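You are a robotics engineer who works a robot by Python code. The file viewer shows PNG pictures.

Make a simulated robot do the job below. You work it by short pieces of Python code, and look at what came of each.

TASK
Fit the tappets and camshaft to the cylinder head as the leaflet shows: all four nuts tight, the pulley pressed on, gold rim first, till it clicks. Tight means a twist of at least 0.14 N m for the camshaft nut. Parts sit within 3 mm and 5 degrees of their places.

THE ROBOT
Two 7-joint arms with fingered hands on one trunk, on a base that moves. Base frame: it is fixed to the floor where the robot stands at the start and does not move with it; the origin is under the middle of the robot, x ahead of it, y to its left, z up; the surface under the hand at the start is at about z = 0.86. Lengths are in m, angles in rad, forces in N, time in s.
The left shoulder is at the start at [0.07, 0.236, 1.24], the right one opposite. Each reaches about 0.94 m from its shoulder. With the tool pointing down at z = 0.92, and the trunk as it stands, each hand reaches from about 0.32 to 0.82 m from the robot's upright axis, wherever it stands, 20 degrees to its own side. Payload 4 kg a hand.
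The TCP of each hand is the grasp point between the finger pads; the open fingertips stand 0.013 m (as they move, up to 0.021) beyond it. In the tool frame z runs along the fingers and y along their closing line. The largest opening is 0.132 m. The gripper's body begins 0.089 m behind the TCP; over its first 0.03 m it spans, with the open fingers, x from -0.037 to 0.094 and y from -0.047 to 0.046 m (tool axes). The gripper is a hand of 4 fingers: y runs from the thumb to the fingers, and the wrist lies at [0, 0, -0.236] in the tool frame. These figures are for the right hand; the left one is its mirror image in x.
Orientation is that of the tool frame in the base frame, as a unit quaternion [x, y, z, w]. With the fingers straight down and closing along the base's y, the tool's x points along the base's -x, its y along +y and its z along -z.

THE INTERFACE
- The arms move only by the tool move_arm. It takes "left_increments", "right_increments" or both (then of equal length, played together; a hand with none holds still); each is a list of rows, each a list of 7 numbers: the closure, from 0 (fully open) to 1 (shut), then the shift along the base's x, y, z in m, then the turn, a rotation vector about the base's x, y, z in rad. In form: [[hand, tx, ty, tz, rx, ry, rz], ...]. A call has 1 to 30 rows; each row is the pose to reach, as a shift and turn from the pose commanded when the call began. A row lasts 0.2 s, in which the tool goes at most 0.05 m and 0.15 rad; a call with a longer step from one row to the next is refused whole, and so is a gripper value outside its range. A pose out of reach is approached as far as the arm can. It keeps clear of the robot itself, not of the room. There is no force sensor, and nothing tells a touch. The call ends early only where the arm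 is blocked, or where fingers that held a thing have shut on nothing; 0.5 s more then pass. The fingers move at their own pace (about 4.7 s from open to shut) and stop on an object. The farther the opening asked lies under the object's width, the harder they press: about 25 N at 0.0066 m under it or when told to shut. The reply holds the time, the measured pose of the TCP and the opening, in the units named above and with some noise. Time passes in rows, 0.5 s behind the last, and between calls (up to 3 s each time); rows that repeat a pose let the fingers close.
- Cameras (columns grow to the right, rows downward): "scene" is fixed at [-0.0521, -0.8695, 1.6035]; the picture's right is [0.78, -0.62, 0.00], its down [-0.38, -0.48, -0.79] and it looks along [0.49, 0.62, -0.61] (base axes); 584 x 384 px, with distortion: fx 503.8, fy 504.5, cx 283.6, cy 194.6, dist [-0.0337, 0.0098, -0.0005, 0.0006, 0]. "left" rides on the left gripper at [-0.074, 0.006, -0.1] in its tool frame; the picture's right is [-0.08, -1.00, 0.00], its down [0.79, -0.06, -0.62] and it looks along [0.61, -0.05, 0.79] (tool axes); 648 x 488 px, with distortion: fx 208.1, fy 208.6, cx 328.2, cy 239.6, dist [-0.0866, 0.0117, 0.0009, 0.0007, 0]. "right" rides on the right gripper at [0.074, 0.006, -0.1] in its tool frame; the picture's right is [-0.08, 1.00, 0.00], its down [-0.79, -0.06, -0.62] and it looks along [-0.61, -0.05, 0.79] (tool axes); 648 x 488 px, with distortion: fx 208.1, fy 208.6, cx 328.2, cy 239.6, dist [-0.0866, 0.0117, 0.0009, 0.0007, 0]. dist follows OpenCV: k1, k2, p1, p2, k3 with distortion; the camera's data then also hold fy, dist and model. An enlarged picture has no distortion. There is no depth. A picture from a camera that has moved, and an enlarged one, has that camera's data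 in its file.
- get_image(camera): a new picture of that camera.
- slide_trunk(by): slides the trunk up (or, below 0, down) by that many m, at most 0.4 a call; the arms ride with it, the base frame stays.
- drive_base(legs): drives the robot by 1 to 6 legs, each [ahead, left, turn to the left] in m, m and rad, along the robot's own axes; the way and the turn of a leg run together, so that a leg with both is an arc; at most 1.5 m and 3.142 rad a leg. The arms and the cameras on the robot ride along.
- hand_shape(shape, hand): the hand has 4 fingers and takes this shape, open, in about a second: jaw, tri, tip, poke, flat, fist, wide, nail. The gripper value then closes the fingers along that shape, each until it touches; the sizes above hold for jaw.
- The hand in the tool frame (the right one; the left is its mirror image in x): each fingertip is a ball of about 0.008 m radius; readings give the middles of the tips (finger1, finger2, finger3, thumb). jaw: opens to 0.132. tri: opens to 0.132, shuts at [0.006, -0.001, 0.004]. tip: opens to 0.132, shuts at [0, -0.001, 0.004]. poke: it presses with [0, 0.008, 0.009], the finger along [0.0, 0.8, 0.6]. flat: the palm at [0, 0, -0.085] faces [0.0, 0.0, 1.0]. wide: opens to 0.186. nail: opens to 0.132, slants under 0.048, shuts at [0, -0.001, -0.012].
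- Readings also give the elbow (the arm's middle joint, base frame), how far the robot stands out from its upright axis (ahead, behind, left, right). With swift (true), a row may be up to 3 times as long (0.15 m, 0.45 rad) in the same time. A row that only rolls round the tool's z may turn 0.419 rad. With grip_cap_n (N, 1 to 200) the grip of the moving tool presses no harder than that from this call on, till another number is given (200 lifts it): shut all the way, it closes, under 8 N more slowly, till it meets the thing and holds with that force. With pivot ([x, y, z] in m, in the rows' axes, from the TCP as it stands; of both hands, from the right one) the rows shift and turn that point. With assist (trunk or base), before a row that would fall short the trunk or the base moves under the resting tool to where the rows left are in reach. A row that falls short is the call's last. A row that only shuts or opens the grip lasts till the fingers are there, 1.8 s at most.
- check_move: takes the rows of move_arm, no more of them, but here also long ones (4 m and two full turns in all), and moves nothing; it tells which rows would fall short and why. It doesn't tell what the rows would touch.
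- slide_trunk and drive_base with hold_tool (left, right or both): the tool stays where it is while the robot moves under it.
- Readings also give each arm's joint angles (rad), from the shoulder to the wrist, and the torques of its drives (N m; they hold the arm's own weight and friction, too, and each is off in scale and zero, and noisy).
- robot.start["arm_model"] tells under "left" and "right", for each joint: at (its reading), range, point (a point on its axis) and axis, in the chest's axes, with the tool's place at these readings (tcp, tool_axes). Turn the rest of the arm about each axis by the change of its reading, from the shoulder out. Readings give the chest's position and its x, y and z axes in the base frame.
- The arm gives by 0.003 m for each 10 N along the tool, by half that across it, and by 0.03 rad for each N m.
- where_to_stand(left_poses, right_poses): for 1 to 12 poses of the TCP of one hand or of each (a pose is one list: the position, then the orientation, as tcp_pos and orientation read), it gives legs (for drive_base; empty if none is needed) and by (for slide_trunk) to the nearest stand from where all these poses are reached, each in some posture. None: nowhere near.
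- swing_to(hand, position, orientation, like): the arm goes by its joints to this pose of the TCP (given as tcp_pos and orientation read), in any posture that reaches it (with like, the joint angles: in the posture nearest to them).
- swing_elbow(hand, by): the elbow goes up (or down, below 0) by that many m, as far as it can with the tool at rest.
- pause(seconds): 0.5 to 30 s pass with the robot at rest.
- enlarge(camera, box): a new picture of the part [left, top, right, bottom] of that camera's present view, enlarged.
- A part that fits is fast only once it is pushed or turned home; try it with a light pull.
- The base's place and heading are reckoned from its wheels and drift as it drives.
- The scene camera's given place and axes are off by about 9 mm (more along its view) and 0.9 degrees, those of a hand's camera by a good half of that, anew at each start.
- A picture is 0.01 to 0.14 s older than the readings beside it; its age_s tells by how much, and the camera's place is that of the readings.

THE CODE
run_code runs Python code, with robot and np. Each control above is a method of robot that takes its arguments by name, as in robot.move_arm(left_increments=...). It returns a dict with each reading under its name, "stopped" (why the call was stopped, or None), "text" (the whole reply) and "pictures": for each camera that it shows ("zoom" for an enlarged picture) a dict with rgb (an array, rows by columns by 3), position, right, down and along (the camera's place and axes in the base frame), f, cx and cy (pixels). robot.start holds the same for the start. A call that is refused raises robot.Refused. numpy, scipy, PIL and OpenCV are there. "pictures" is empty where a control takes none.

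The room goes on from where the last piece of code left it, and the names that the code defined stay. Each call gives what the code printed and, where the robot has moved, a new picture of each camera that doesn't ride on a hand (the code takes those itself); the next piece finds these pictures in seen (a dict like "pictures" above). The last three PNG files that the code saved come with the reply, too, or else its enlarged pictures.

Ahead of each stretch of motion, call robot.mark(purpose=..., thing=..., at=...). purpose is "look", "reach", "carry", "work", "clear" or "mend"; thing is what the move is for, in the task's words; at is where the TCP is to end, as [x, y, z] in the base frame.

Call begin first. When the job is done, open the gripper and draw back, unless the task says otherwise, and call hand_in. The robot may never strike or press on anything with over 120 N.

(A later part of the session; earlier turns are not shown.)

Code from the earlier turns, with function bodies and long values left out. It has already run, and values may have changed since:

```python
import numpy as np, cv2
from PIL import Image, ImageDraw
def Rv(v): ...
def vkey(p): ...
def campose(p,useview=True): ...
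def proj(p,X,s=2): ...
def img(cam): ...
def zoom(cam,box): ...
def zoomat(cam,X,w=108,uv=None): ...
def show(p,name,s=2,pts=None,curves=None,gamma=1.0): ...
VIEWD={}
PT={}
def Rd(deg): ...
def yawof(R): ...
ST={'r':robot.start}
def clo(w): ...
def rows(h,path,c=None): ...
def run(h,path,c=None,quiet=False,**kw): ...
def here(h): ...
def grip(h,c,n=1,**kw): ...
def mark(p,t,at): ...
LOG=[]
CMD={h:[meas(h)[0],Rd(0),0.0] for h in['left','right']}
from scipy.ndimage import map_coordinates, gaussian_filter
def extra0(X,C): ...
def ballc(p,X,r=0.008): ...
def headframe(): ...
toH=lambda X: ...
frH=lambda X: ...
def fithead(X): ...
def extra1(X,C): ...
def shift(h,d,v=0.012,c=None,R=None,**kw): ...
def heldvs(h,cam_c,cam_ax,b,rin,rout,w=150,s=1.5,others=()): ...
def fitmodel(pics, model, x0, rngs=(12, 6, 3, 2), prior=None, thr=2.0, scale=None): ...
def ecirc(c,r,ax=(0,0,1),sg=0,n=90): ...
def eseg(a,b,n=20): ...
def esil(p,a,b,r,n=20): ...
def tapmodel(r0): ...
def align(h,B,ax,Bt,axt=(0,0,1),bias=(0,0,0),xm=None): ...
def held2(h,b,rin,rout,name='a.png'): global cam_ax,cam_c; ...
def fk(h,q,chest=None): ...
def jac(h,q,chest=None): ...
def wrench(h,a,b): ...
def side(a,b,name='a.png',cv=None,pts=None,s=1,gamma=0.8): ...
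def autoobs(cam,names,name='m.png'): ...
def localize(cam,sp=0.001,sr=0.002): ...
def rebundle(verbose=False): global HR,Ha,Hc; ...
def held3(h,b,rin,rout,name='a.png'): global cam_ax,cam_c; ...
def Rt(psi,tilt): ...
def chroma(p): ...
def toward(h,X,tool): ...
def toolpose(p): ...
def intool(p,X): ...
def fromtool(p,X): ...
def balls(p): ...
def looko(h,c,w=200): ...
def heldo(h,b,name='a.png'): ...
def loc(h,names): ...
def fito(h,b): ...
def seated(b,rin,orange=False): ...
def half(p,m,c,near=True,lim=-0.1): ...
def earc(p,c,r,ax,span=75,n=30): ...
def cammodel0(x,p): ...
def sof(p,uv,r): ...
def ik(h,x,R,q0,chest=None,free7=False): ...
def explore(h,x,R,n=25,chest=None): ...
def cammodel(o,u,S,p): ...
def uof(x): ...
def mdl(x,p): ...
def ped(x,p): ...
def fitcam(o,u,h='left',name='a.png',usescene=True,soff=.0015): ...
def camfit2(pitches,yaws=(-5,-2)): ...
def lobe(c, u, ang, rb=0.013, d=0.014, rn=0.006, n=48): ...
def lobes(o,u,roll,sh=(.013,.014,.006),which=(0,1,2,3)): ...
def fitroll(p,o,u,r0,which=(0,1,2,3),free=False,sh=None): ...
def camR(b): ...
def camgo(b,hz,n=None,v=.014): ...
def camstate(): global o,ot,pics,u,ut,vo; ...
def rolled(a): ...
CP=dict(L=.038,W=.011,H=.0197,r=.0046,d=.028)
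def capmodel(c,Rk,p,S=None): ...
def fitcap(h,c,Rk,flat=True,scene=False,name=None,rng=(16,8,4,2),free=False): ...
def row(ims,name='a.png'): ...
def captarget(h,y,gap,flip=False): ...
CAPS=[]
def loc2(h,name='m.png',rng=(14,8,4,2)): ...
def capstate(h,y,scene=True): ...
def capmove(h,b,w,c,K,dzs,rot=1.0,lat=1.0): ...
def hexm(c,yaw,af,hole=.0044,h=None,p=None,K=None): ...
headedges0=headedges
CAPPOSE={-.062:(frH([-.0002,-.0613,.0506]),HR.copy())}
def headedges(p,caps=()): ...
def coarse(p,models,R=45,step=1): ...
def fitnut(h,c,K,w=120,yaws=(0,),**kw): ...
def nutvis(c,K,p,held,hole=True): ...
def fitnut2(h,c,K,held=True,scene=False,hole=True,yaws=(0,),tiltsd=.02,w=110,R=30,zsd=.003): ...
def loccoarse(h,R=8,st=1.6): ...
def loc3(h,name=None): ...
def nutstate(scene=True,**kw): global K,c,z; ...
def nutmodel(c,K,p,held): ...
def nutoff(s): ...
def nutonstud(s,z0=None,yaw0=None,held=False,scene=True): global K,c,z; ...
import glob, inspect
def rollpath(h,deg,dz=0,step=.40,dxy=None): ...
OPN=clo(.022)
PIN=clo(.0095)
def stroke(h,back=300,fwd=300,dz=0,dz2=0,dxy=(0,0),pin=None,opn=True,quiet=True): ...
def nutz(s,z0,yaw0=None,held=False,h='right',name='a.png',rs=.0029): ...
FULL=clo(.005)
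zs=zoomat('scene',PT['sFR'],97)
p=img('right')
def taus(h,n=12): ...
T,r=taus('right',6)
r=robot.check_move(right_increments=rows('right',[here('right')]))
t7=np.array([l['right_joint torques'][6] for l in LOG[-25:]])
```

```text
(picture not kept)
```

```python
mark('work','camshaft nut',CMD['right'][0])
x,R=here('right'); x=x+[0,0,.0005]+R@np.array([0,-.0006,0])
r=run('right',[(x,R),(x,R)],[OPN,PIN])
loc3('right'); zt,yw,it=nutz('sFR',.062,held=True,name='b.png')
assert abs(it[0])<.002
r=run('right',rollpath('right',-213))
loc3('right'); zt,yw,it=nutz('sFR',.0613,held=True)
```

```text
TEXT: ["right joints allow a turn about the tool's z of: [5.934, 0.0]"]
right t 219.5 tcp [ 0.4409 -0.2311  1.0248] err mm [-0.2  2.2  0.4] rot mrad [ 2.  1. -1.] yaw -117.1 w 0.0133 stop None
   q [-0.665  2.449  0.744  2.199 -1.052  0.435 -2.901] tau [12.69  4.64  6.58 -3.67  0.26  0.   -0.04] chest 1.2388
   tips [[0.0227, 0.0959, -0.0058], [-0.0004, 0.0109, 0.0043], [-0.0235, 0.0966, -0.0073], [0.0007, -0.0149, 0.0033]]
view corr [-0.3  3.4  0.7  1.5 -0.1 -0.6] (339, 486)
sFR nut top 62.01 dxy [ 0.06 -0.04] yaw 43.0 r 3.0 (108, 115) in tool [-0.5  0.5  3. ] tcp zH 65.0
TEXT: ["right joints allow a turn about the tool's z of: [2.269, -3.84]"]
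right t 222.0 tcp [ 0.4378 -0.2324  1.0261] err mm [-3.3  0.9  1.7] rot mrad [-2.  1.  0.] yaw 30.0 w 0.0117 stop None
   q [-0.791  2.368  0.927  2.192 -1.216  0.396  0.789] tau [13.5   3.86  7.36 -4.09  0.57 -0.22 -0.03] chest 1.2385
   tips [[0.0232, 0.0789, 0.004], [0.0003, 0.0119, 0.0045], [-0.0226, 0.0785, 0.0034], [-0.0001, -0.0145, 0.0029]]
view corr [-1.4  1.   0.   0.7  0.8  5.5] (454, 590)
sFR nut top 61.24 dxy [0.04 0.04] yaw 8.1 r 3.02 (103, 110) in tool [0.2 0.6 3.9] tcp zH 65.1
at 222 s; pictures: scene, b.png, a.png
```

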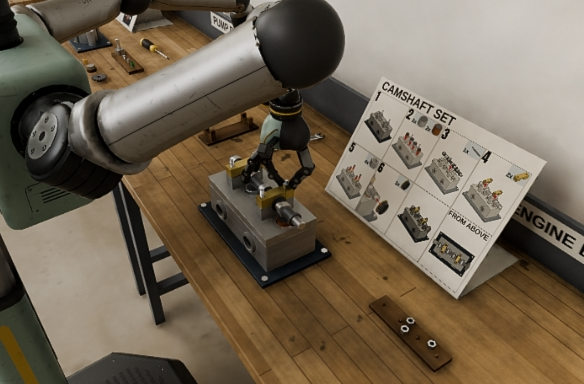

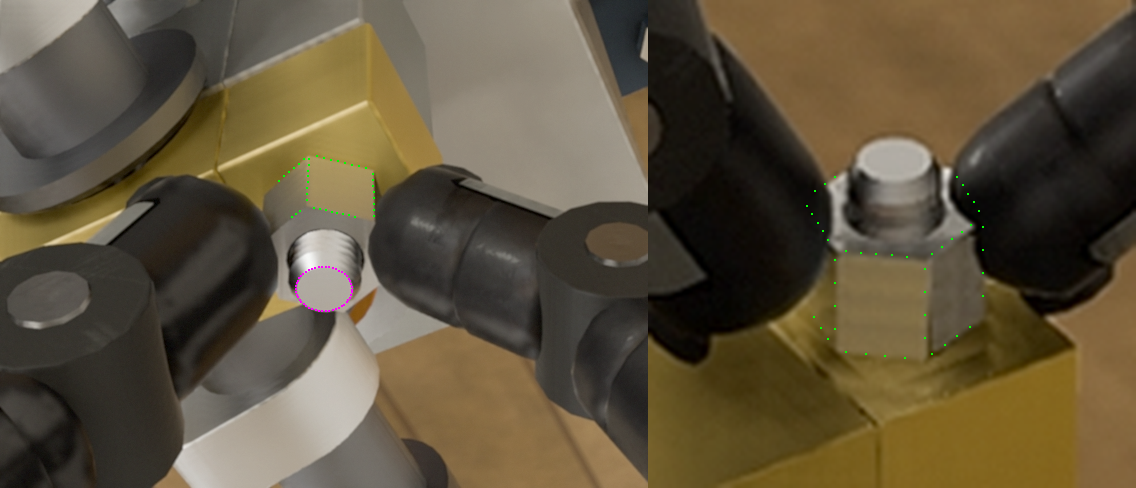

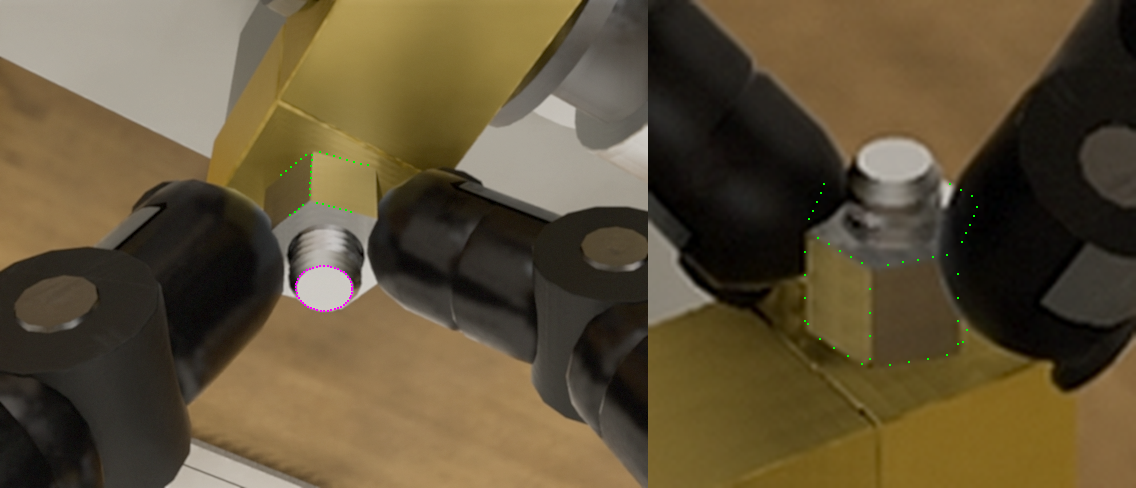

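```python
def tq(h='right'): l=LOG[-1]; return round(l[h+'_joint torques'][6]+.074,2)
r=run('right',rollpath('right',-35,-.0008,step=.21))
loc3('right'); zt,yw,it=nutz('sFR',.061,held=True); print('torque',tq())
```

```text
TEXT: ["right joints allow a turn about the tool's z of: [1.571, -4.363]"]
right t 223.0 tcp [ 0.4383 -0.2321  1.0261] err mm [-2.8  1.2  2.5] rot mrad [-2. -2. -1.] yaw -5.0 w 0.0117 stop None
   q [-0.801  2.367  0.939  2.189 -1.225  0.393  1.396] tau [13.97  4.43  7.57 -4.6   0.24 -0.58 -0.06] chest 1.2389
   tips [[0.0232, 0.0789, 0.004], [0.0003, 0.0119, 0.0045], [-0.0226, 0.0785, 0.0034], [-0.0003, -0.0146, 0.0033]]
view corr [-1.5  1.9  1.4 -4.8 -2.  23.2] (411, 688)
sFR nut top 61.12 dxy [0.12 0.5 ] yaw 35.4 r 3.03 (99, 114) in tool [0.2 0.4 4.2] tcp zH 65.3
torque 0.01
at 223 s; pictures: scene, a.png
```

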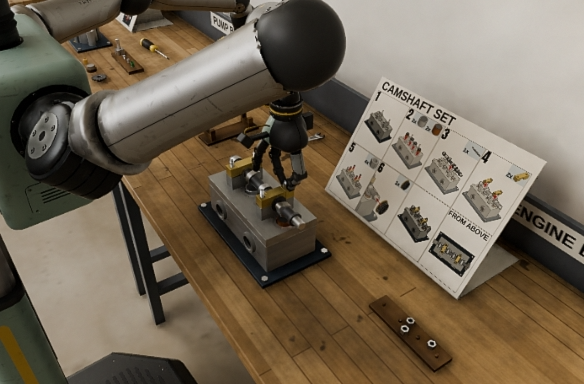

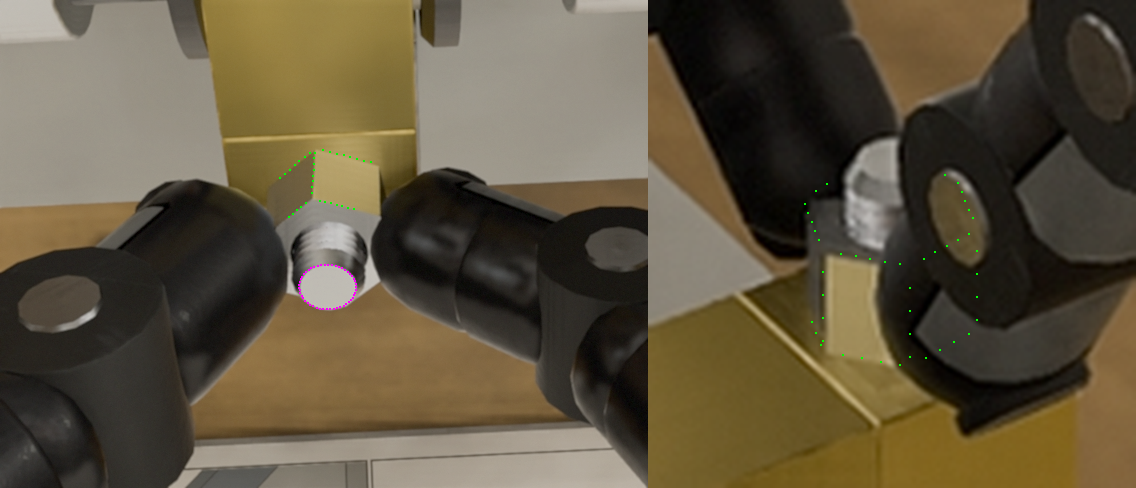

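```python
r=run('right',rollpath('right',-45,.0003,step=.27))
img('right'); img('right'); loc3('right'); zt,yw,it=nutz('sFR',.061,held=True); print('torque',tq(),'lag',(yw-yawof(CMD['right'][1])-90+30)%60-30)
```

```text
TEXT: ["right joints allow a turn about the tool's z of: [0.873, -5.236]"]
right t 224.0 tcp [ 0.4407 -0.232   1.0257] err mm [-0.4  1.3  1.8] rot mrad [-1.  7. -3.] yaw -50.2 w 0.0119 stop None
   q [-0.787  2.368  0.922  2.182 -1.216  0.405  2.176] tau [13.68  3.65  6.85 -2.79 -0.13 -0.01 -0.09] chest 1.2385
   tips [[0.0232, 0.0789, 0.004], [0.0003, 0.0119, 0.0045], [-0.0226, 0.0785, 0.0034], [-0.0003, -0.0146, 0.0033]]
view corr [-1.8  3.5  1.7 -1.7 -0.4  0.4] (455, 581)
sFR nut top 61.09 dxy [ 0.05 -0.06] yaw 4.6 r 3.0 (109, 121) in tool [ 1.3 -0.2  4.6] tcp zH 65.7
torque -0.02 lag 24.625498908505747
at 224 s; pictures: scene, a.png
```

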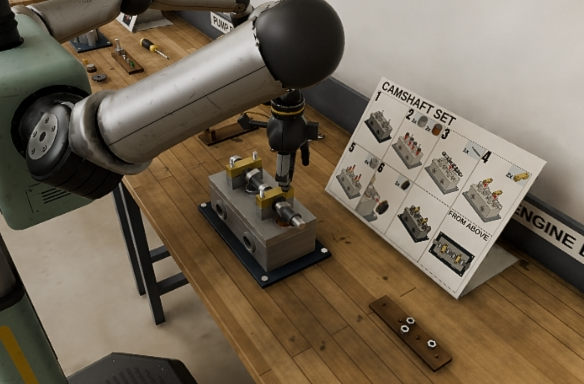

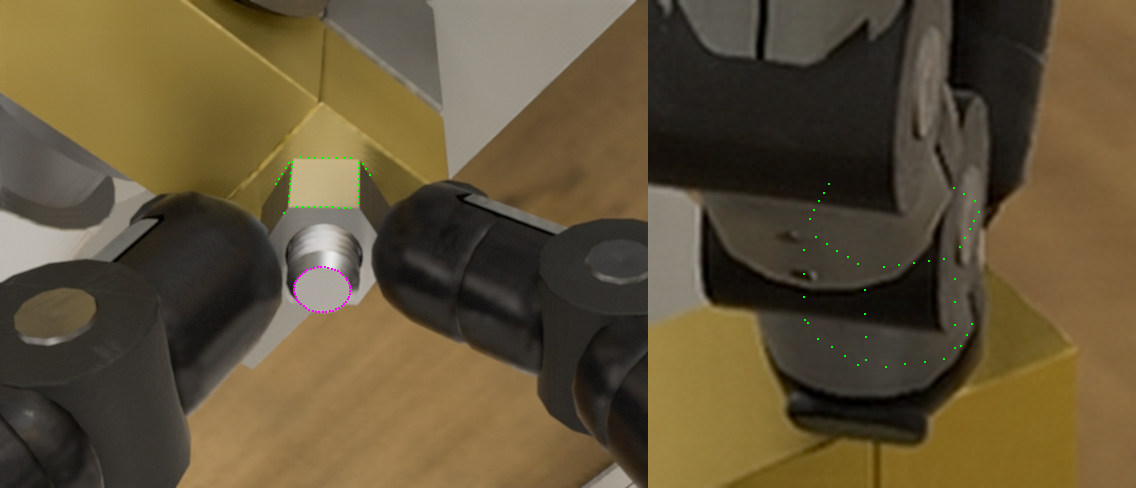

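```python
x,R=here('right')
P=[(x,R)]+rollpath('right',76)
r=run('right',P,OPN)
img('right'); img('right'); loc3('right'); zt,yw,it=nutz('sFR',.061); print('torque',tq(),'lag',(yw-yawof(CMD['right'][1])-90+30)%60-30)
```

```text
TEXT: ["right joints allow a turn about the tool's z of: [2.094, -3.84]"]
right t 226.2 tcp [ 0.4389 -0.231   1.0258] err mm [-2.2  2.3  1.9] rot mrad [-0.  2.  6.] yaw 26.3 w 0.0231 stop None
   q [-0.733  2.4    0.845  2.194 -1.147  0.414  0.862] tau [13.4   3.75  6.57 -3.06  0.02  0.08 -0.02] chest 1.2401
   tips [[0.0229, 0.1034, -0.0118], [0.0005, 0.0195, 0.0049], [-0.0228, 0.1015, -0.0126], [-0.0006, -0.0206, 0.0024]]
view corr [ -0.6   5.8   2.8 -12.7   6.   -5.9] (376, 587)
sFR nut top 63.46 dxy [-0.4   0.25] yaw 0.4 r 3.2 (63, 92) in tool [2.9 0.3 2.7] tcp zH 66.2
torque 0.05 lag 4.407072152868736
at 226 s; pictures: scene, a.png
```

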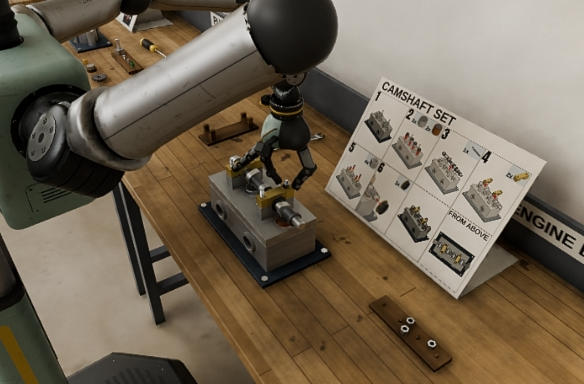

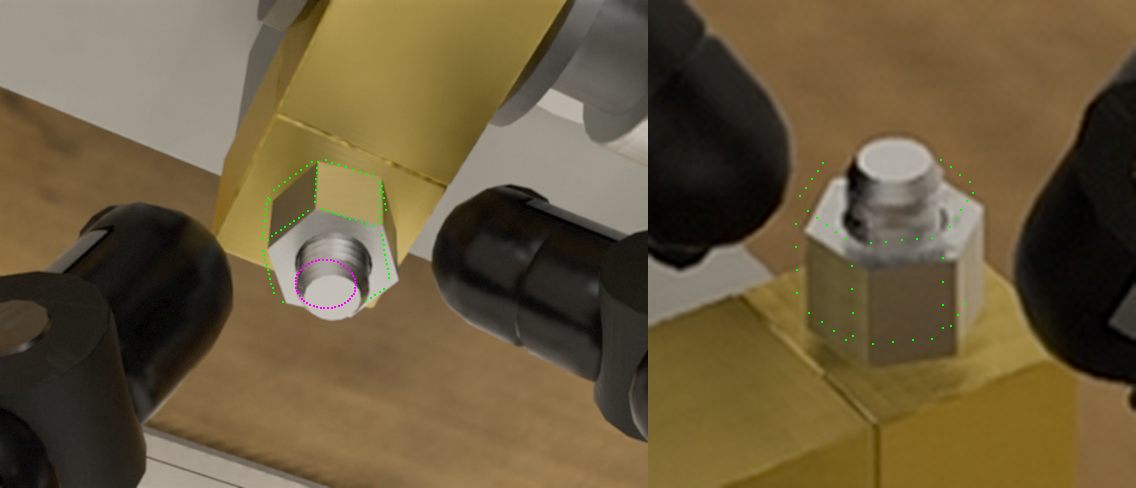

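```python
p=img('right'); VIEWD.pop(vkey(p),None); loc3('right','b.png'); zt,yw,it=nutz('sFR',.061); print('lag',(yw-yawof(CMD['right'][1])-90+30)%60-30)
```

```text
view corr [ -0.9   5.8   2.8 -12.5   4.5  -5.9] (402, 618)
sFR nut top 63.47 dxy [-0.41  0.19] yaw 59.7 r 3.11 (61, 85) in tool [2.8 0.2 2.8] tcp zH 66.2
lag 3.73224065621055
at 226 s; pictures: b.png, a.png
```

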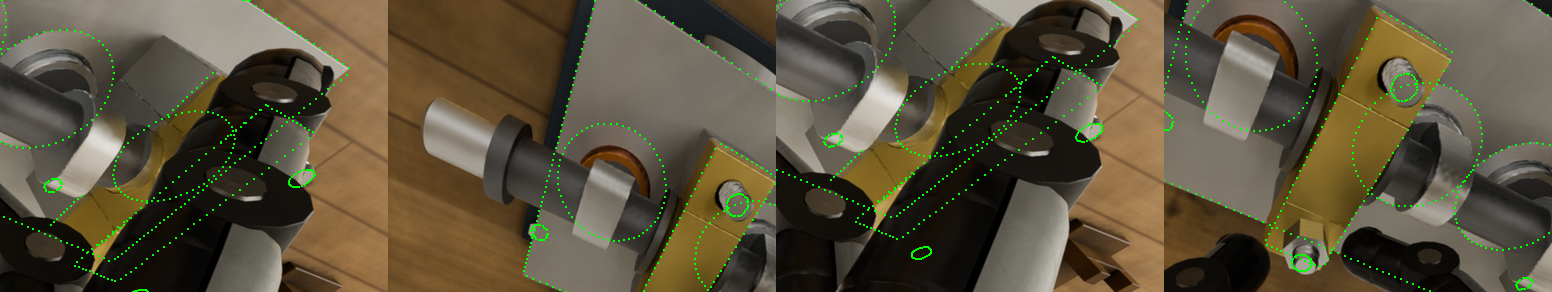

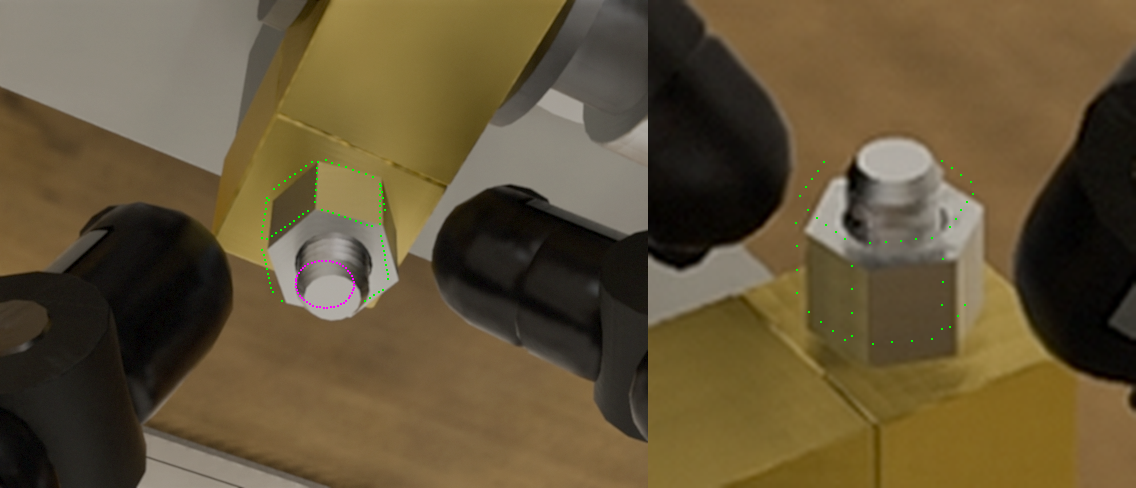

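```python
def settle(h):
    for i in range(3): p=img(h)
    return p
def nutl(s,z0,held=False,h='right',name='a.png',nut=True,R=9):
    # joint fit of the view's shift, the nut's height and its yaw; the view's turn is taken from the readings
    full=settle(h); k=vkey(full); VIEWD.pop(k,None); P=PT[s]; t,R_=campose(full)
    y=min(CAPPOSE,key=lambda y:abs(y-toH(P)[1])); cc,KK=CAPPOSE[y]; f=lambda v:cc+KK@np.array(v)
    E=[eseg(f([-.036,e*.011,0]),f([.036,e*.011,0]),50) for e in(1,-1)]+[eseg(f([e*.0379,-.01,0]),f([e*.0379,.01,0]),16) for e in(1,-1)]
    o='s'+('N' if s[1]=='F' else 'F')+s[2]; E+=[ecirc(P,.003,n=40),ecirc(PT[o],.003,n=30)]+headedges0(full,[.062,-.062])[:4]
    C=np.concatenate([m[0] for m in E]); T=np.concatenate([m[1] for m in E]); fr=((C-t)@R_)[:,2]>.03; C=C[fr];T=T[fr]
    zw=zoom(h,[170,50,480,284]); a=gaussian_filter(zw['rgb'].astype(float),(1.3,1.3,0)); gy,gx=np.gradient(a,axis=(0,1)); H,W=a.shape[:2]
    uv=proj(zw,C,1); fr=(uv[:,0]>20)&(uv[:,0]<W-20)&(uv[:,1]>20)&(uv[:,1]<H-20); C=C[fr];T=T[fr];uv=uv[fr]
    tg=proj(zw,C+1e-4*T,1)-uv; n=np.c_[tg[:,1],-tg[:,0]]; n/=np.linalg.norm(n,axis=1)[:,None]
    def score(D):
        c=(C[None]-t-D[:,None])@R_; U=np.clip(np.round(c[...,0]/c[...,2]*zw['f']+zw['cx']).astype(int),0,W-1); V=np.clip(np.round(c[...,1]/c[...,2]*zw['f']+zw['cy']).astype(int),0,H-1)
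        return np.sqrt(np.linalg.norm(gx[V,U]*n[None,:,0,None]+gy[V,U]*n[None,:,1,None],axis=2)).mean(1)
    g=np.arange(-R,R+.01,1.)*.001; D=np.stack(np.meshgrid(g,g,g),-1).reshape(-1,3); d=D[score(D).argmax()]
    g=np.arange(-1.5,1.51,.3)*.001; D=d+np.stack(np.meshgrid(g,g,g),-1).reshape(-1,3); d=D[score(D).argmax()]
    e,k0=fitmodel([zw],lambda e,p:[((C-t-e[:3])@Rv(e[3:])+t,T,0)],np.r_[d,0,0,0],rngs=(3,2),prior=lambda e:np.tile(e[3:]/.0015,3),thr=1.2)
    VIEWD[k]=e; print('view',(e*1000).round(1),k0)
    if not nut:
        it=intool(full,P); print('stud in tool',(it*1000).round(1)); show(zw,name,1,curves=[C]); return it
    zt,yw,it=nutz(s,z0,held=held,h=h,name=name,rs=.003); lag=(yw-yawof(toolpose(full)[1])-90+30)%60-30
    print('   lag',round(lag,1),'torque',tq(h)); return zt,yw,it
zt,yw,it=nutl('sFR',.061)
```

```text
view [-0.8  5.   3.3 -6.7  3.9 -5.4] (274, 338)
sFR nut top 64.03 dxy [-0.17  0.1 ] yaw 0.4 r 3.22 (64, 89) in tool [2.7 0.3 2.9] tcp zH 67.0
   lag 4.5 torque 0.05
at 226 s; pictures: a.png
```

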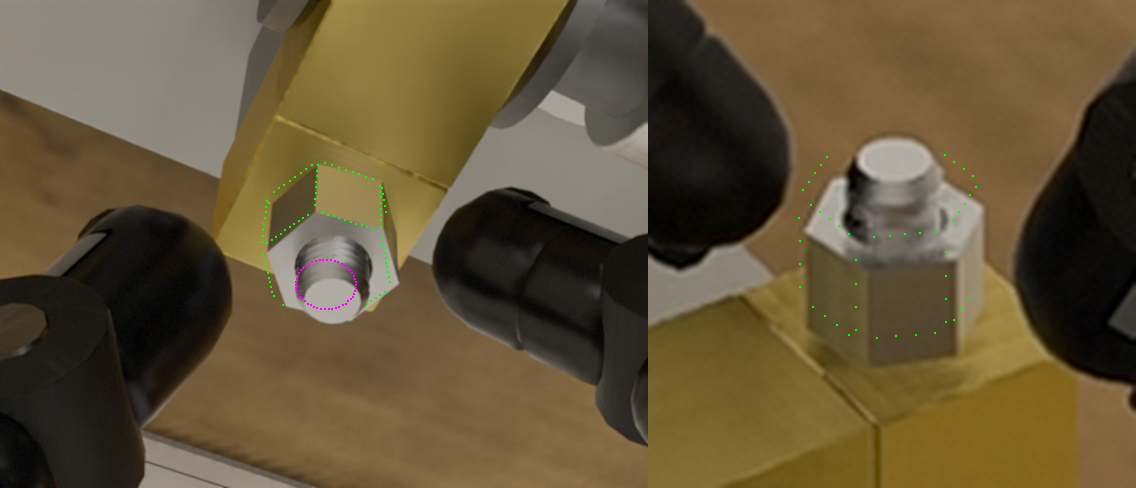

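```python
zw=zoom('right',[220,70,440,270]); E=headedges(zw,CAPS); show(zw,'a.png',2,curves=[np.concatenate([m[0] for m in E])])
print(vkey(zw),vkey(img('right')), vkey(zw) in VIEWD, robot.get_image(camera='right')['pictures']['right'].get('age_s'))
zs=zoomat('scene',frH([0,-.062,.04]),110); show(zs,'b.png',2,curves=[np.concatenate([m[0] for m in E])])
```

```text
('right', np.float64(0.3719), np.float64(-0.2605), np.float64(1.1262), np.float64(0.5718), np.float64(0.2275), np.float64(-0.7882), np.float64(-0.3714), np.float64(0.9285), np.float64(-0.0015)) ('right', np.float64(0.3719), np.float64(-0.2605), np.float64(1.1262), np.float64(0.5718), np.float64(0.2275), np.float64(-0.7882), np.float64(-0.3714), np.float64(0.9285), np.float64(-0.0015)) True 0.111
at 226 s; pictures: a.png, b.png
```

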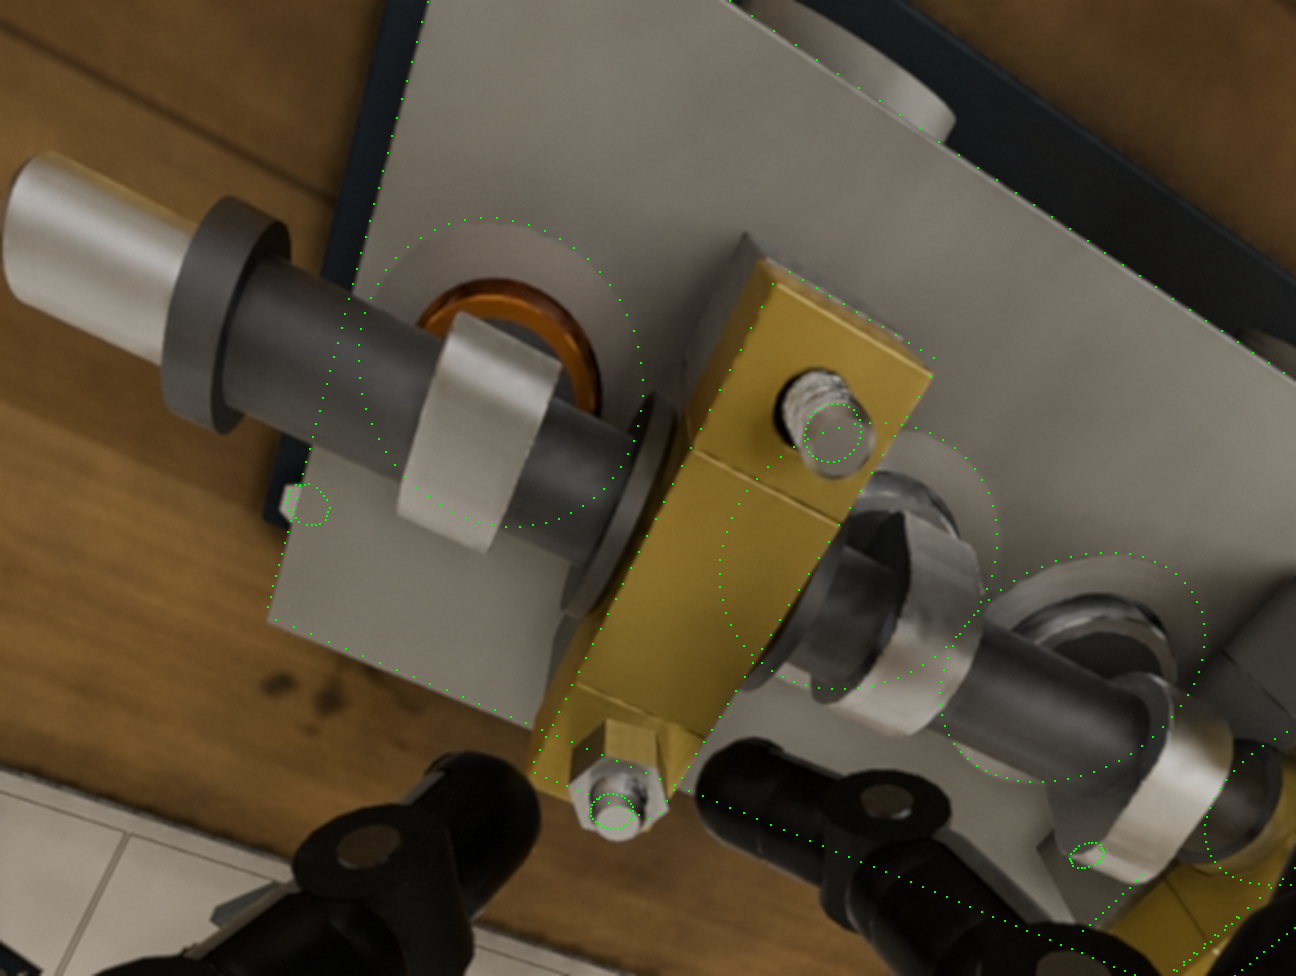

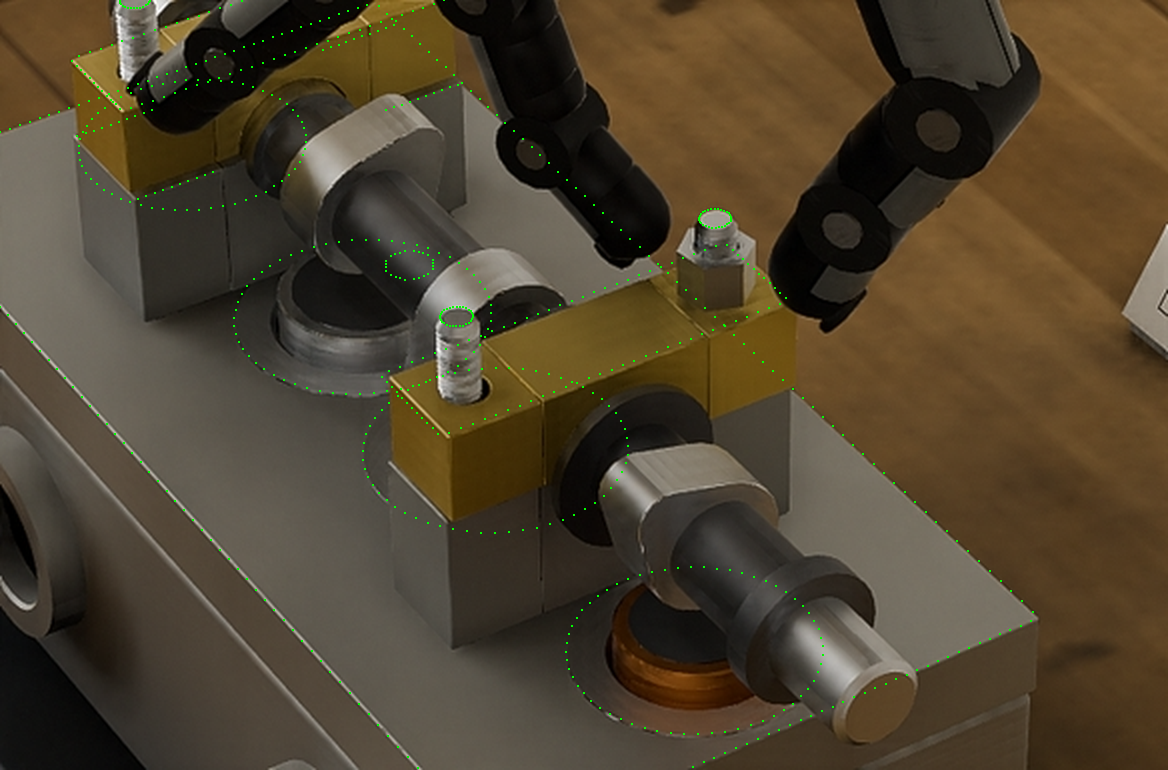

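```python
src=inspect.getsource(nutl)
src=src.replace("E+=[ecirc(P,.003,n=40),ecirc(PT[o],.003,n=30)]","E+=[ecirc(P,.003,n=80),ecirc(PT[o],.003,n=80)]+[eseg(f([e*.0379,-.01,-.0198]),f([e*.0379,.01,-.0198]),16) for e in(1,-1) if ((t-cc)@KK)[0]*e>.045]+[eseg(f([e*.0155,-.01,0]),f([e*.0155,.01,0]),1) for e in(1,-1)]")
src=src.replace("return np.sqrt(np.linalg.norm(gx[V,U]*n[None,:,0,None]+gy[V,U]*n[None,:,1,None],axis=2)).mean(1)","return np.sqrt(np.linalg.norm(gx[V,U]*n[None,:,0,None]+gy[V,U]*n[None,:,1,None],axis=2)).mean(1)*(1-.004*(((D-VP[h])*1000/[1.5,1.5,1])**2).sum(1))")
VP={'right':np.array([-.0007,.003,.001])}
open('lib7.py','w').write(src); exec(compile(src,'lib7.py','exec'),globals())
zt,yw,it=nutl('sFR',.061)
```

```text
view [-1.8  3.4  1.2  0.  -0.3 -7.1] (322, 366)
sFR nut top 61.19 dxy [-0.03  0.15] yaw 5.5 r 3.01 (145, 165) in tool [1.6 0.9 4.2] tcp zH 65.4
   lag 9.7 torque 0.05
at 226 s; pictures: a.png
```

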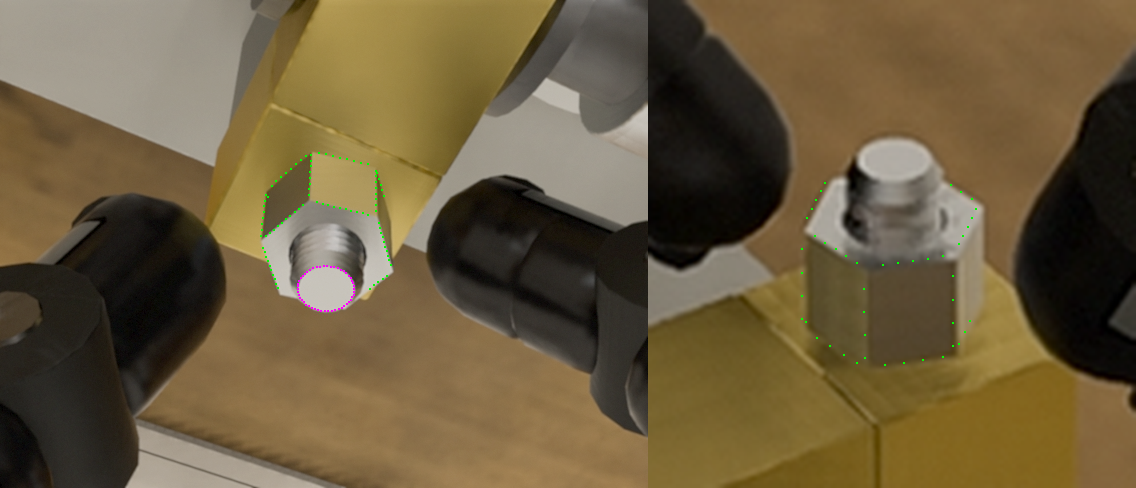

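```python
x,R=here('right'); x=x+R@np.array([.0013,.0008,.0022])
r=run('right',[(x,R)]*4,[OPN,OPN,FULL,FULL])
zt,yw,it=nutl('sFR',.061,held=True); print(wrench('right',LOG[-2],LOG[-1]))
```

```text
TEXT: ["right joints allow a turn about the tool's z of: [2.094, -3.84]"]
right t 228.2 tcp [ 0.4403 -0.2324  1.024 ] err mm [0.8 0.8 2.3] rot mrad [-2. -0. -4.] yaw 25.8 w 0.0129 stop None
   q [-0.737  2.4    0.843  2.197 -1.143  0.407  0.874] tau [12.3   3.79  5.99 -2.25 -0.2   0.4  -0.19] chest 1.2401
   tips [[0.0224, 0.0906, -0.0027], [0.0002, 0.0153, 0.0053], [-0.0226, 0.0901, -0.0026], [0.0008, -0.0143, 0.0035]]
view [-1.4  1.9  1.7  0.8 -0.1 -0.1] (321, 358)
sFR nut top 61.07 dxy [-0.03  0.13] yaw 5.5 r 3.01 (96, 112) in tool [1.1 0.4 2.2] tcp zH 63.2
   lag 9.7 torque -0.12
[ 1.19  0.42  1.33  0.06 -0.09 -0.17]
at 228 s; pictures: scene, a.png
```

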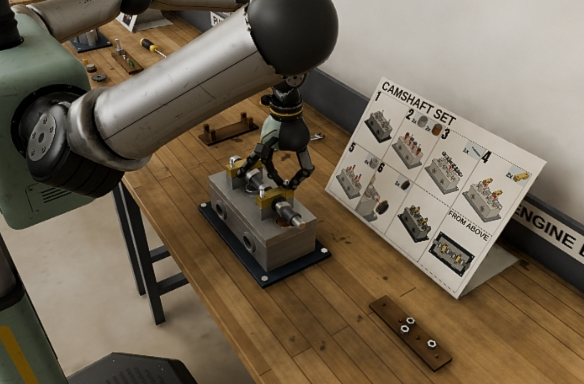

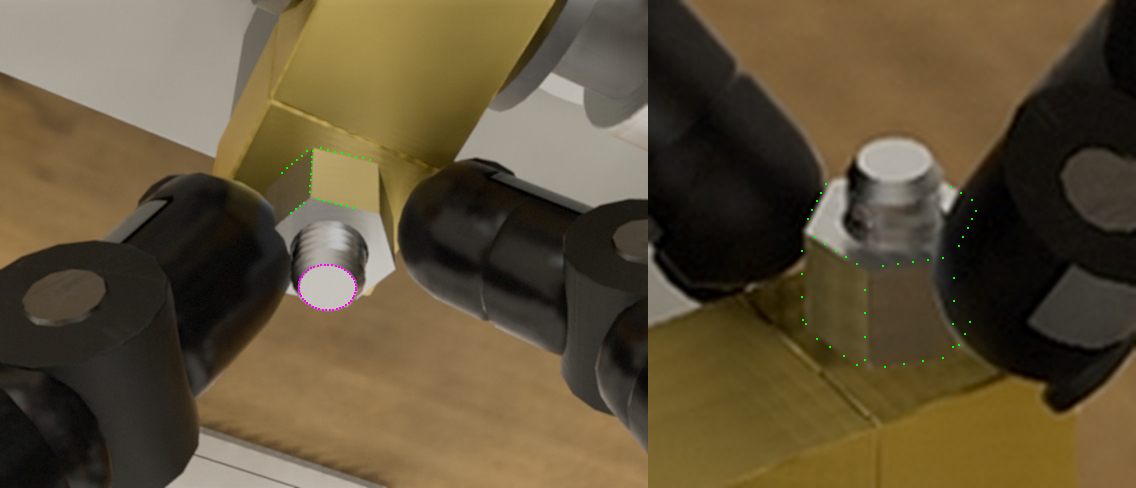

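```python
x,R=here('right'); x=x+R@np.array([.0005,0,-.0009])
r=run('right',[(x,Rd(24)),(x,Rd(21)),(x,Rd(18))],FULL)
zt,yw,it=nutl('sFR',.061,held=True); print(wrench('right',LOG[-3],LOG[-1]))
```

```text
TEXT: ["right joints allow a turn about the tool's z of: [1.92, -4.014]"]
right t 229.2 tcp [ 0.4385 -0.2321  1.0234] err mm [-0.6  1.3  0.8] rot mrad [ 5. -3.  1.] yaw 18.1 w 0.0123 stop None
   q [-0.737  2.391  0.848  2.204 -1.145  0.403  1.011] tau [12.12  4.12  5.91 -2.15 -0.49  0.85  0.02] chest 1.2396
   tips [[0.0233, 0.0828, 0.0019], [-0.0006, 0.0144, 0.005], [-0.0225, 0.0884, -0.0005], [0.0008, -0.0143, 0.0035]]
view [-1.8  2.2  1.2 -0.1 -4.   3.1] (262, 368)
sFR nut top 60.93 dxy [-0.02  0.15] yaw 4.8 r 3.05 (100, 119) in tool [-0.4  0.2  3.6] tcp zH 64.5
   lag 16.5 torque 0.09
[ 1.74 -0.14  0.07  0.34 -0.46  0.04]
at 229 s; pictures: scene, a.png
```

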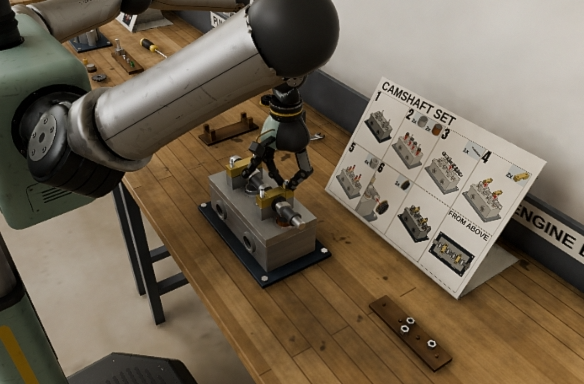

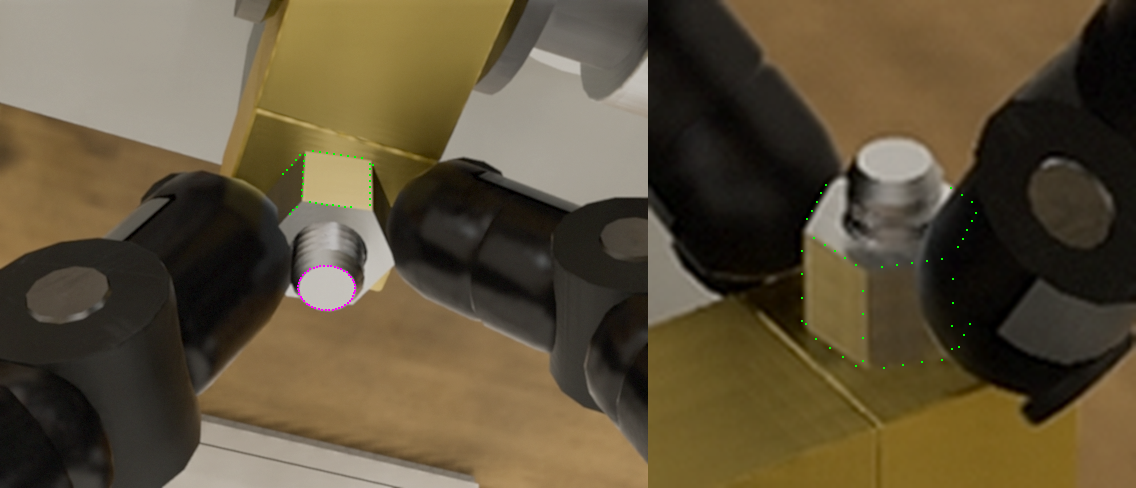

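```python
r=grip('right',1.0,1)
zt,yw,it=nutl('sFR',.061,held=True); print(wrench('right',LOG[-4],LOG[-1]))
```

```text
TEXT: ["right joints allow a turn about the tool's z of: [1.92, -4.014]"]
right t 229.5 tcp [ 0.4386 -0.2321  1.0234] err mm [-0.5  1.3  0.8] rot mrad [ 7. -3.  1.] yaw 18.1 w 0.0123 stop None
   q [-0.737  2.389  0.848  2.204 -1.145  0.405  1.009] tau [12.31  3.91  5.76 -1.84 -0.54  0.81 -0.05] chest 1.2397
   tips [[0.0233, 0.0828, 0.0019], [-0.0006, 0.0144, 0.005], [-0.0225, 0.0884, -0.0005], [0.0008, -0.0143, 0.0035]]
view [-0.8  2.4  0.3  1.2 -1.2 -0.4] (342, 382)
sFR nut top 61.09 dxy [-0.05  0.09] yaw 4.4 r 3.02 (97, 120) in tool [0.4 0.3 2.3] tcp zH 63.4
   lag 16.3 torque 0.02
[ 2.8   0.59  0.29  0.18 -0.17 -0.03]
at 230 s; pictures: scene, a.png
```

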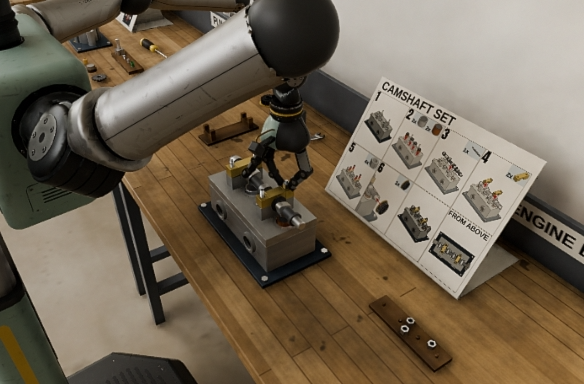

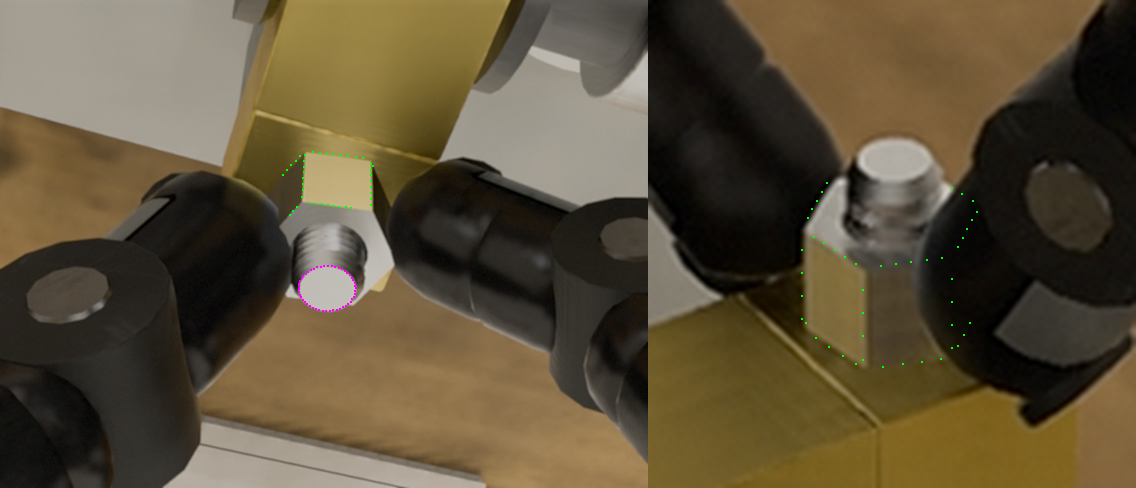

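```python
r=grip('right',clo(.019),1,quiet=True)
zt,yw,it=nutl('sFR',.061,name='b.png')
x,R=here('right'); d=it-np.array([.0003,-.0003,.0033]); print(d); assert np.abs(d).max()<.002
x=x+R@d
r=run('right',[(x,Rd(20))]*5,[clo(.019),clo(.019),1,1,1])
zt,yw,it=nutl('sFR',.061,held=True); print(wrench('right',LOG[-2],LOG[-1]))
```

```text
TEXT: ["right joints allow a turn about the tool's z of: [1.92, -4.014]"]
view [-0.7  2.1  2.2 -0.6 -0.2  1.5] (356, 407)
sFR nut top 61.24 dxy [-0.07  0.07] yaw 4.8 r 3.02 (144, 173) in tool [-0.6 -0.2  2.5] tcp zH 63.8
   lag 16.8 torque -0.01
[-0.0009  0.0001 -0.0008]
TEXT: ["right joints allow a turn about the tool's z of: [2.094, -4.014]"]
right t 232.9 tcp [ 0.4385 -0.2315  1.0242] err mm [-1.5  1.6  0.9] rot mrad [ 4.  1. -5.] yaw 19.7 w 0.0103 stop None
   q [-0.735  2.395  0.845  2.199 -1.145  0.408  0.977] tau [13.38  4.83  6.44 -2.66 -0.4   0.15 -0.06] chest 1.2394
   tips [[0.0228, 0.0894, -0.0005], [-0.0002, 0.0145, 0.0051], [-0.0228, 0.0881, 0.0002], [-0.0008, -0.0135, 0.0035]]
view [-0.6  3.3  1.4 -0.6 -1.1  1. ] (344, 387)
sFR nut top 61.08 dxy [-0.    0.08] yaw 4.7 r 3.02 (98, 120) in tool [0.7 0.4 3.2] tcp zH 64.3
   lag 14.9 torque 0.01
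[ 2.43  0.35 -1.7   0.22  0.41  0.02]
at 233 s; pictures: scene, b.png, a.png
```

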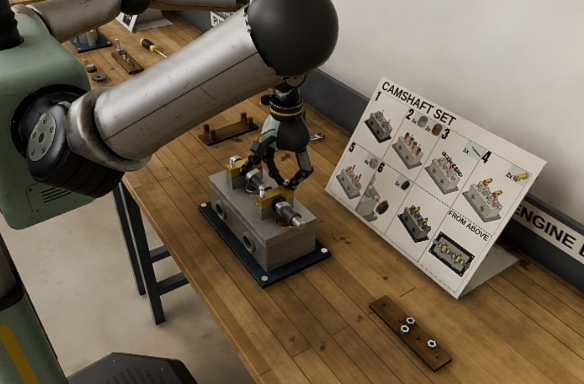

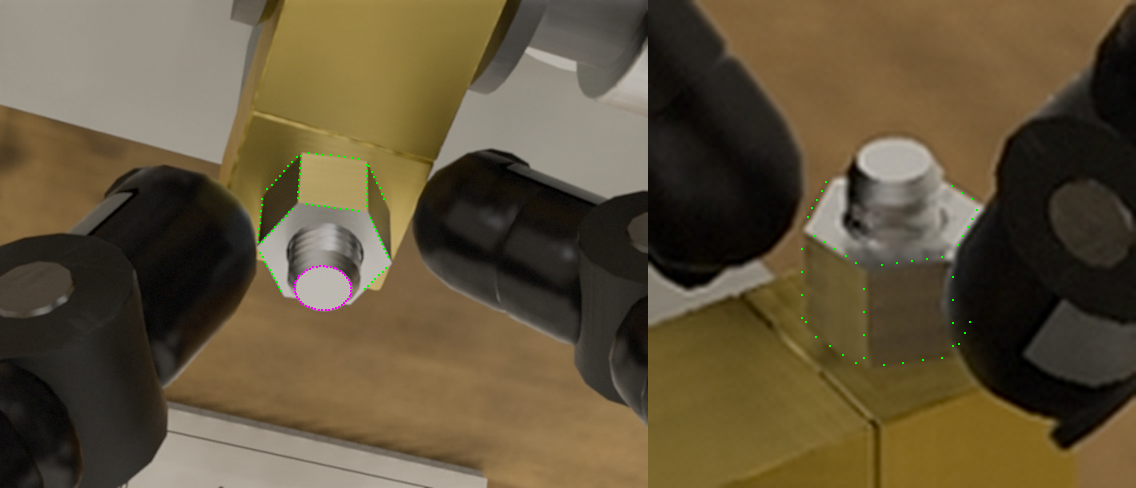

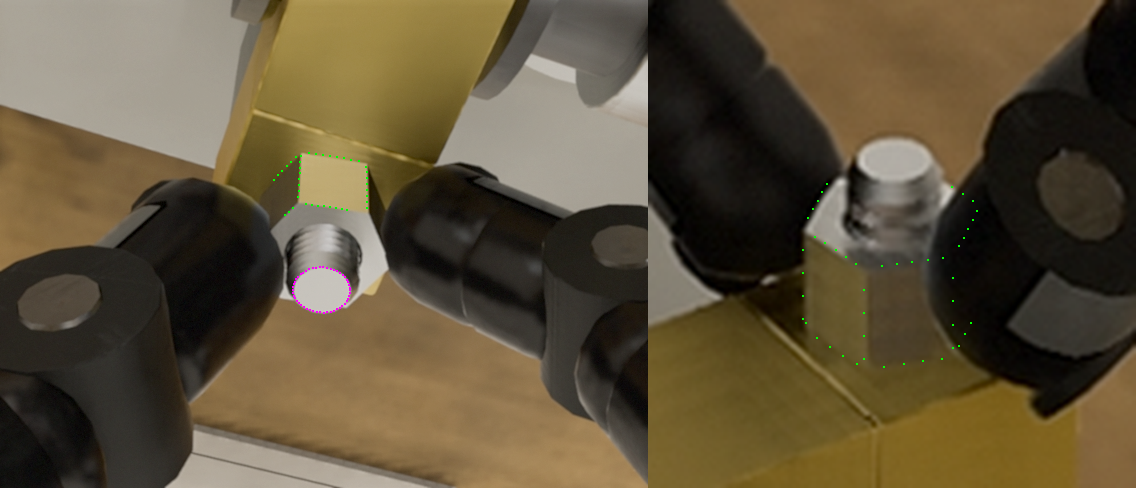

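```python
x,R=here('right'); x=x+[0,0,.0011]
r=run('right',[(x,Rd(19.5)),(x,Rd(19))],1)
zt,yw,it=nutl('sFR',.061,held=True); print(wrench('right',LOG[-3],LOG[-1]))
```

```text
TEXT: ["right joints allow a turn about the tool's z of: [1.92, -4.014]"]
right t 233.8 tcp [ 0.4385 -0.2316  1.0242] err mm [-1.5  1.5 -0.2] rot mrad [8. 1. 2.] yaw 19.1 w 0.0104 stop None
   q [-0.735  2.393  0.845  2.197 -1.143  0.412  0.983] tau [12.83  4.03  6.21 -3.   -0.25  0.25 -0.11] chest 1.2394
   tips [[0.0231, 0.0842, 0.0019], [-0.0002, 0.0145, 0.0051], [-0.0225, 0.0801, 0.0031], [-0.0008, -0.0135, 0.0035]]
view [-2.2  1.5  0.7 -0.6 -0.9  0.5] (335, 386)
sFR nut top 61.05 dxy [-0.02  0.08] yaw 4.7 r 3.03 (97, 119) in tool [0.6 0.4 3.1] tcp zH 64.2
   lag 15.4 torque -0.04
[ 1.33  1.49 -1.08 -0.28  0.11 -0.03]
at 234 s; pictures: scene, a.png
```

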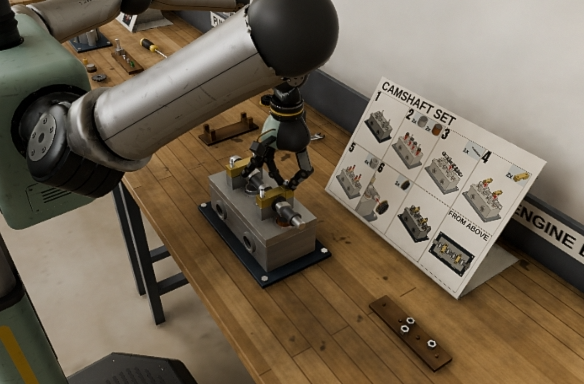

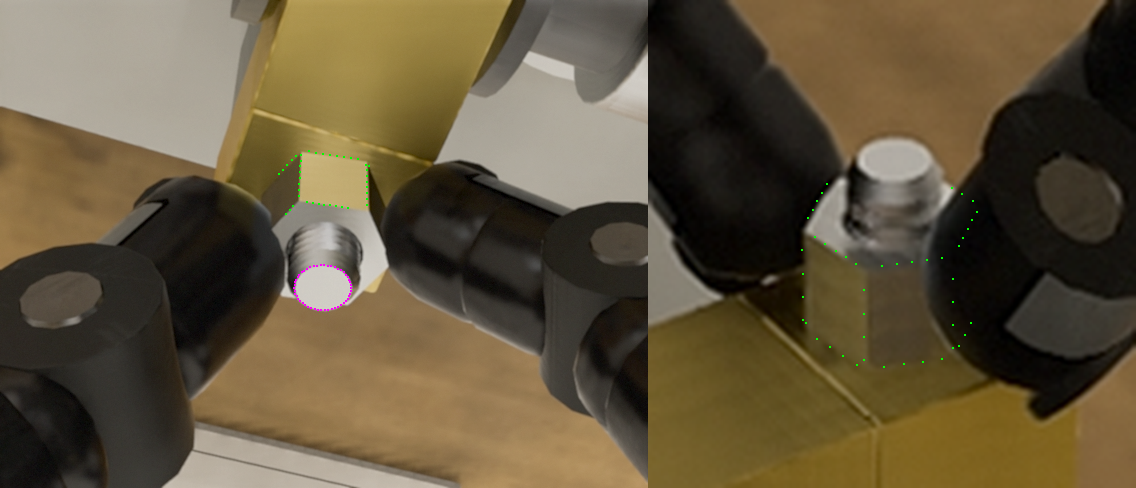

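```python
x,R=here('right'); x1=x+[0,0,.0005]; x2=x1+[.0008,-.0004,0]
P=[(x,R),(x1,Rd(25))]+[(x1+(x2-x1)*k/4,Rd(25+70*k/4)) for k in range(1,5)]
r=run('right',P,OPN)
zt,yw,it=nutl('sFR',.061)
```

```text
TEXT: ["right joints allow a turn about the tool's z of: [3.316, -2.618]"]
right t 236.3 tcp [ 0.4403 -0.2326  1.0253] err mm [-0.5  0.9  0.4] rot mrad [ 3.  3. -1.] yaw 94.9 w 0.0213 stop None
   q [-0.716  2.409  0.822  2.194 -1.127  0.422 -0.337] tau [13.44  4.8   6.38 -2.87  0.07  0.02 -0.06] chest 1.2391
   tips [[0.023, 0.1021, -0.0118], [-0.0007, 0.0182, 0.0052], [-0.0231, 0.0994, -0.0087], [0.0005, -0.0201, 0.0045]]
view [-0.2  2.   1.3 -0.6  3.1  0.6] (354, 406)
sFR nut top 61.17 dxy [-0.13 -0.02] yaw 4.7 r 3.0 (150, 166) in tool [0.6 1.8 4.3] tcp zH 65.4
   lag -0.3 torque 0.01
at 236 s; pictures: scene, a.png
```

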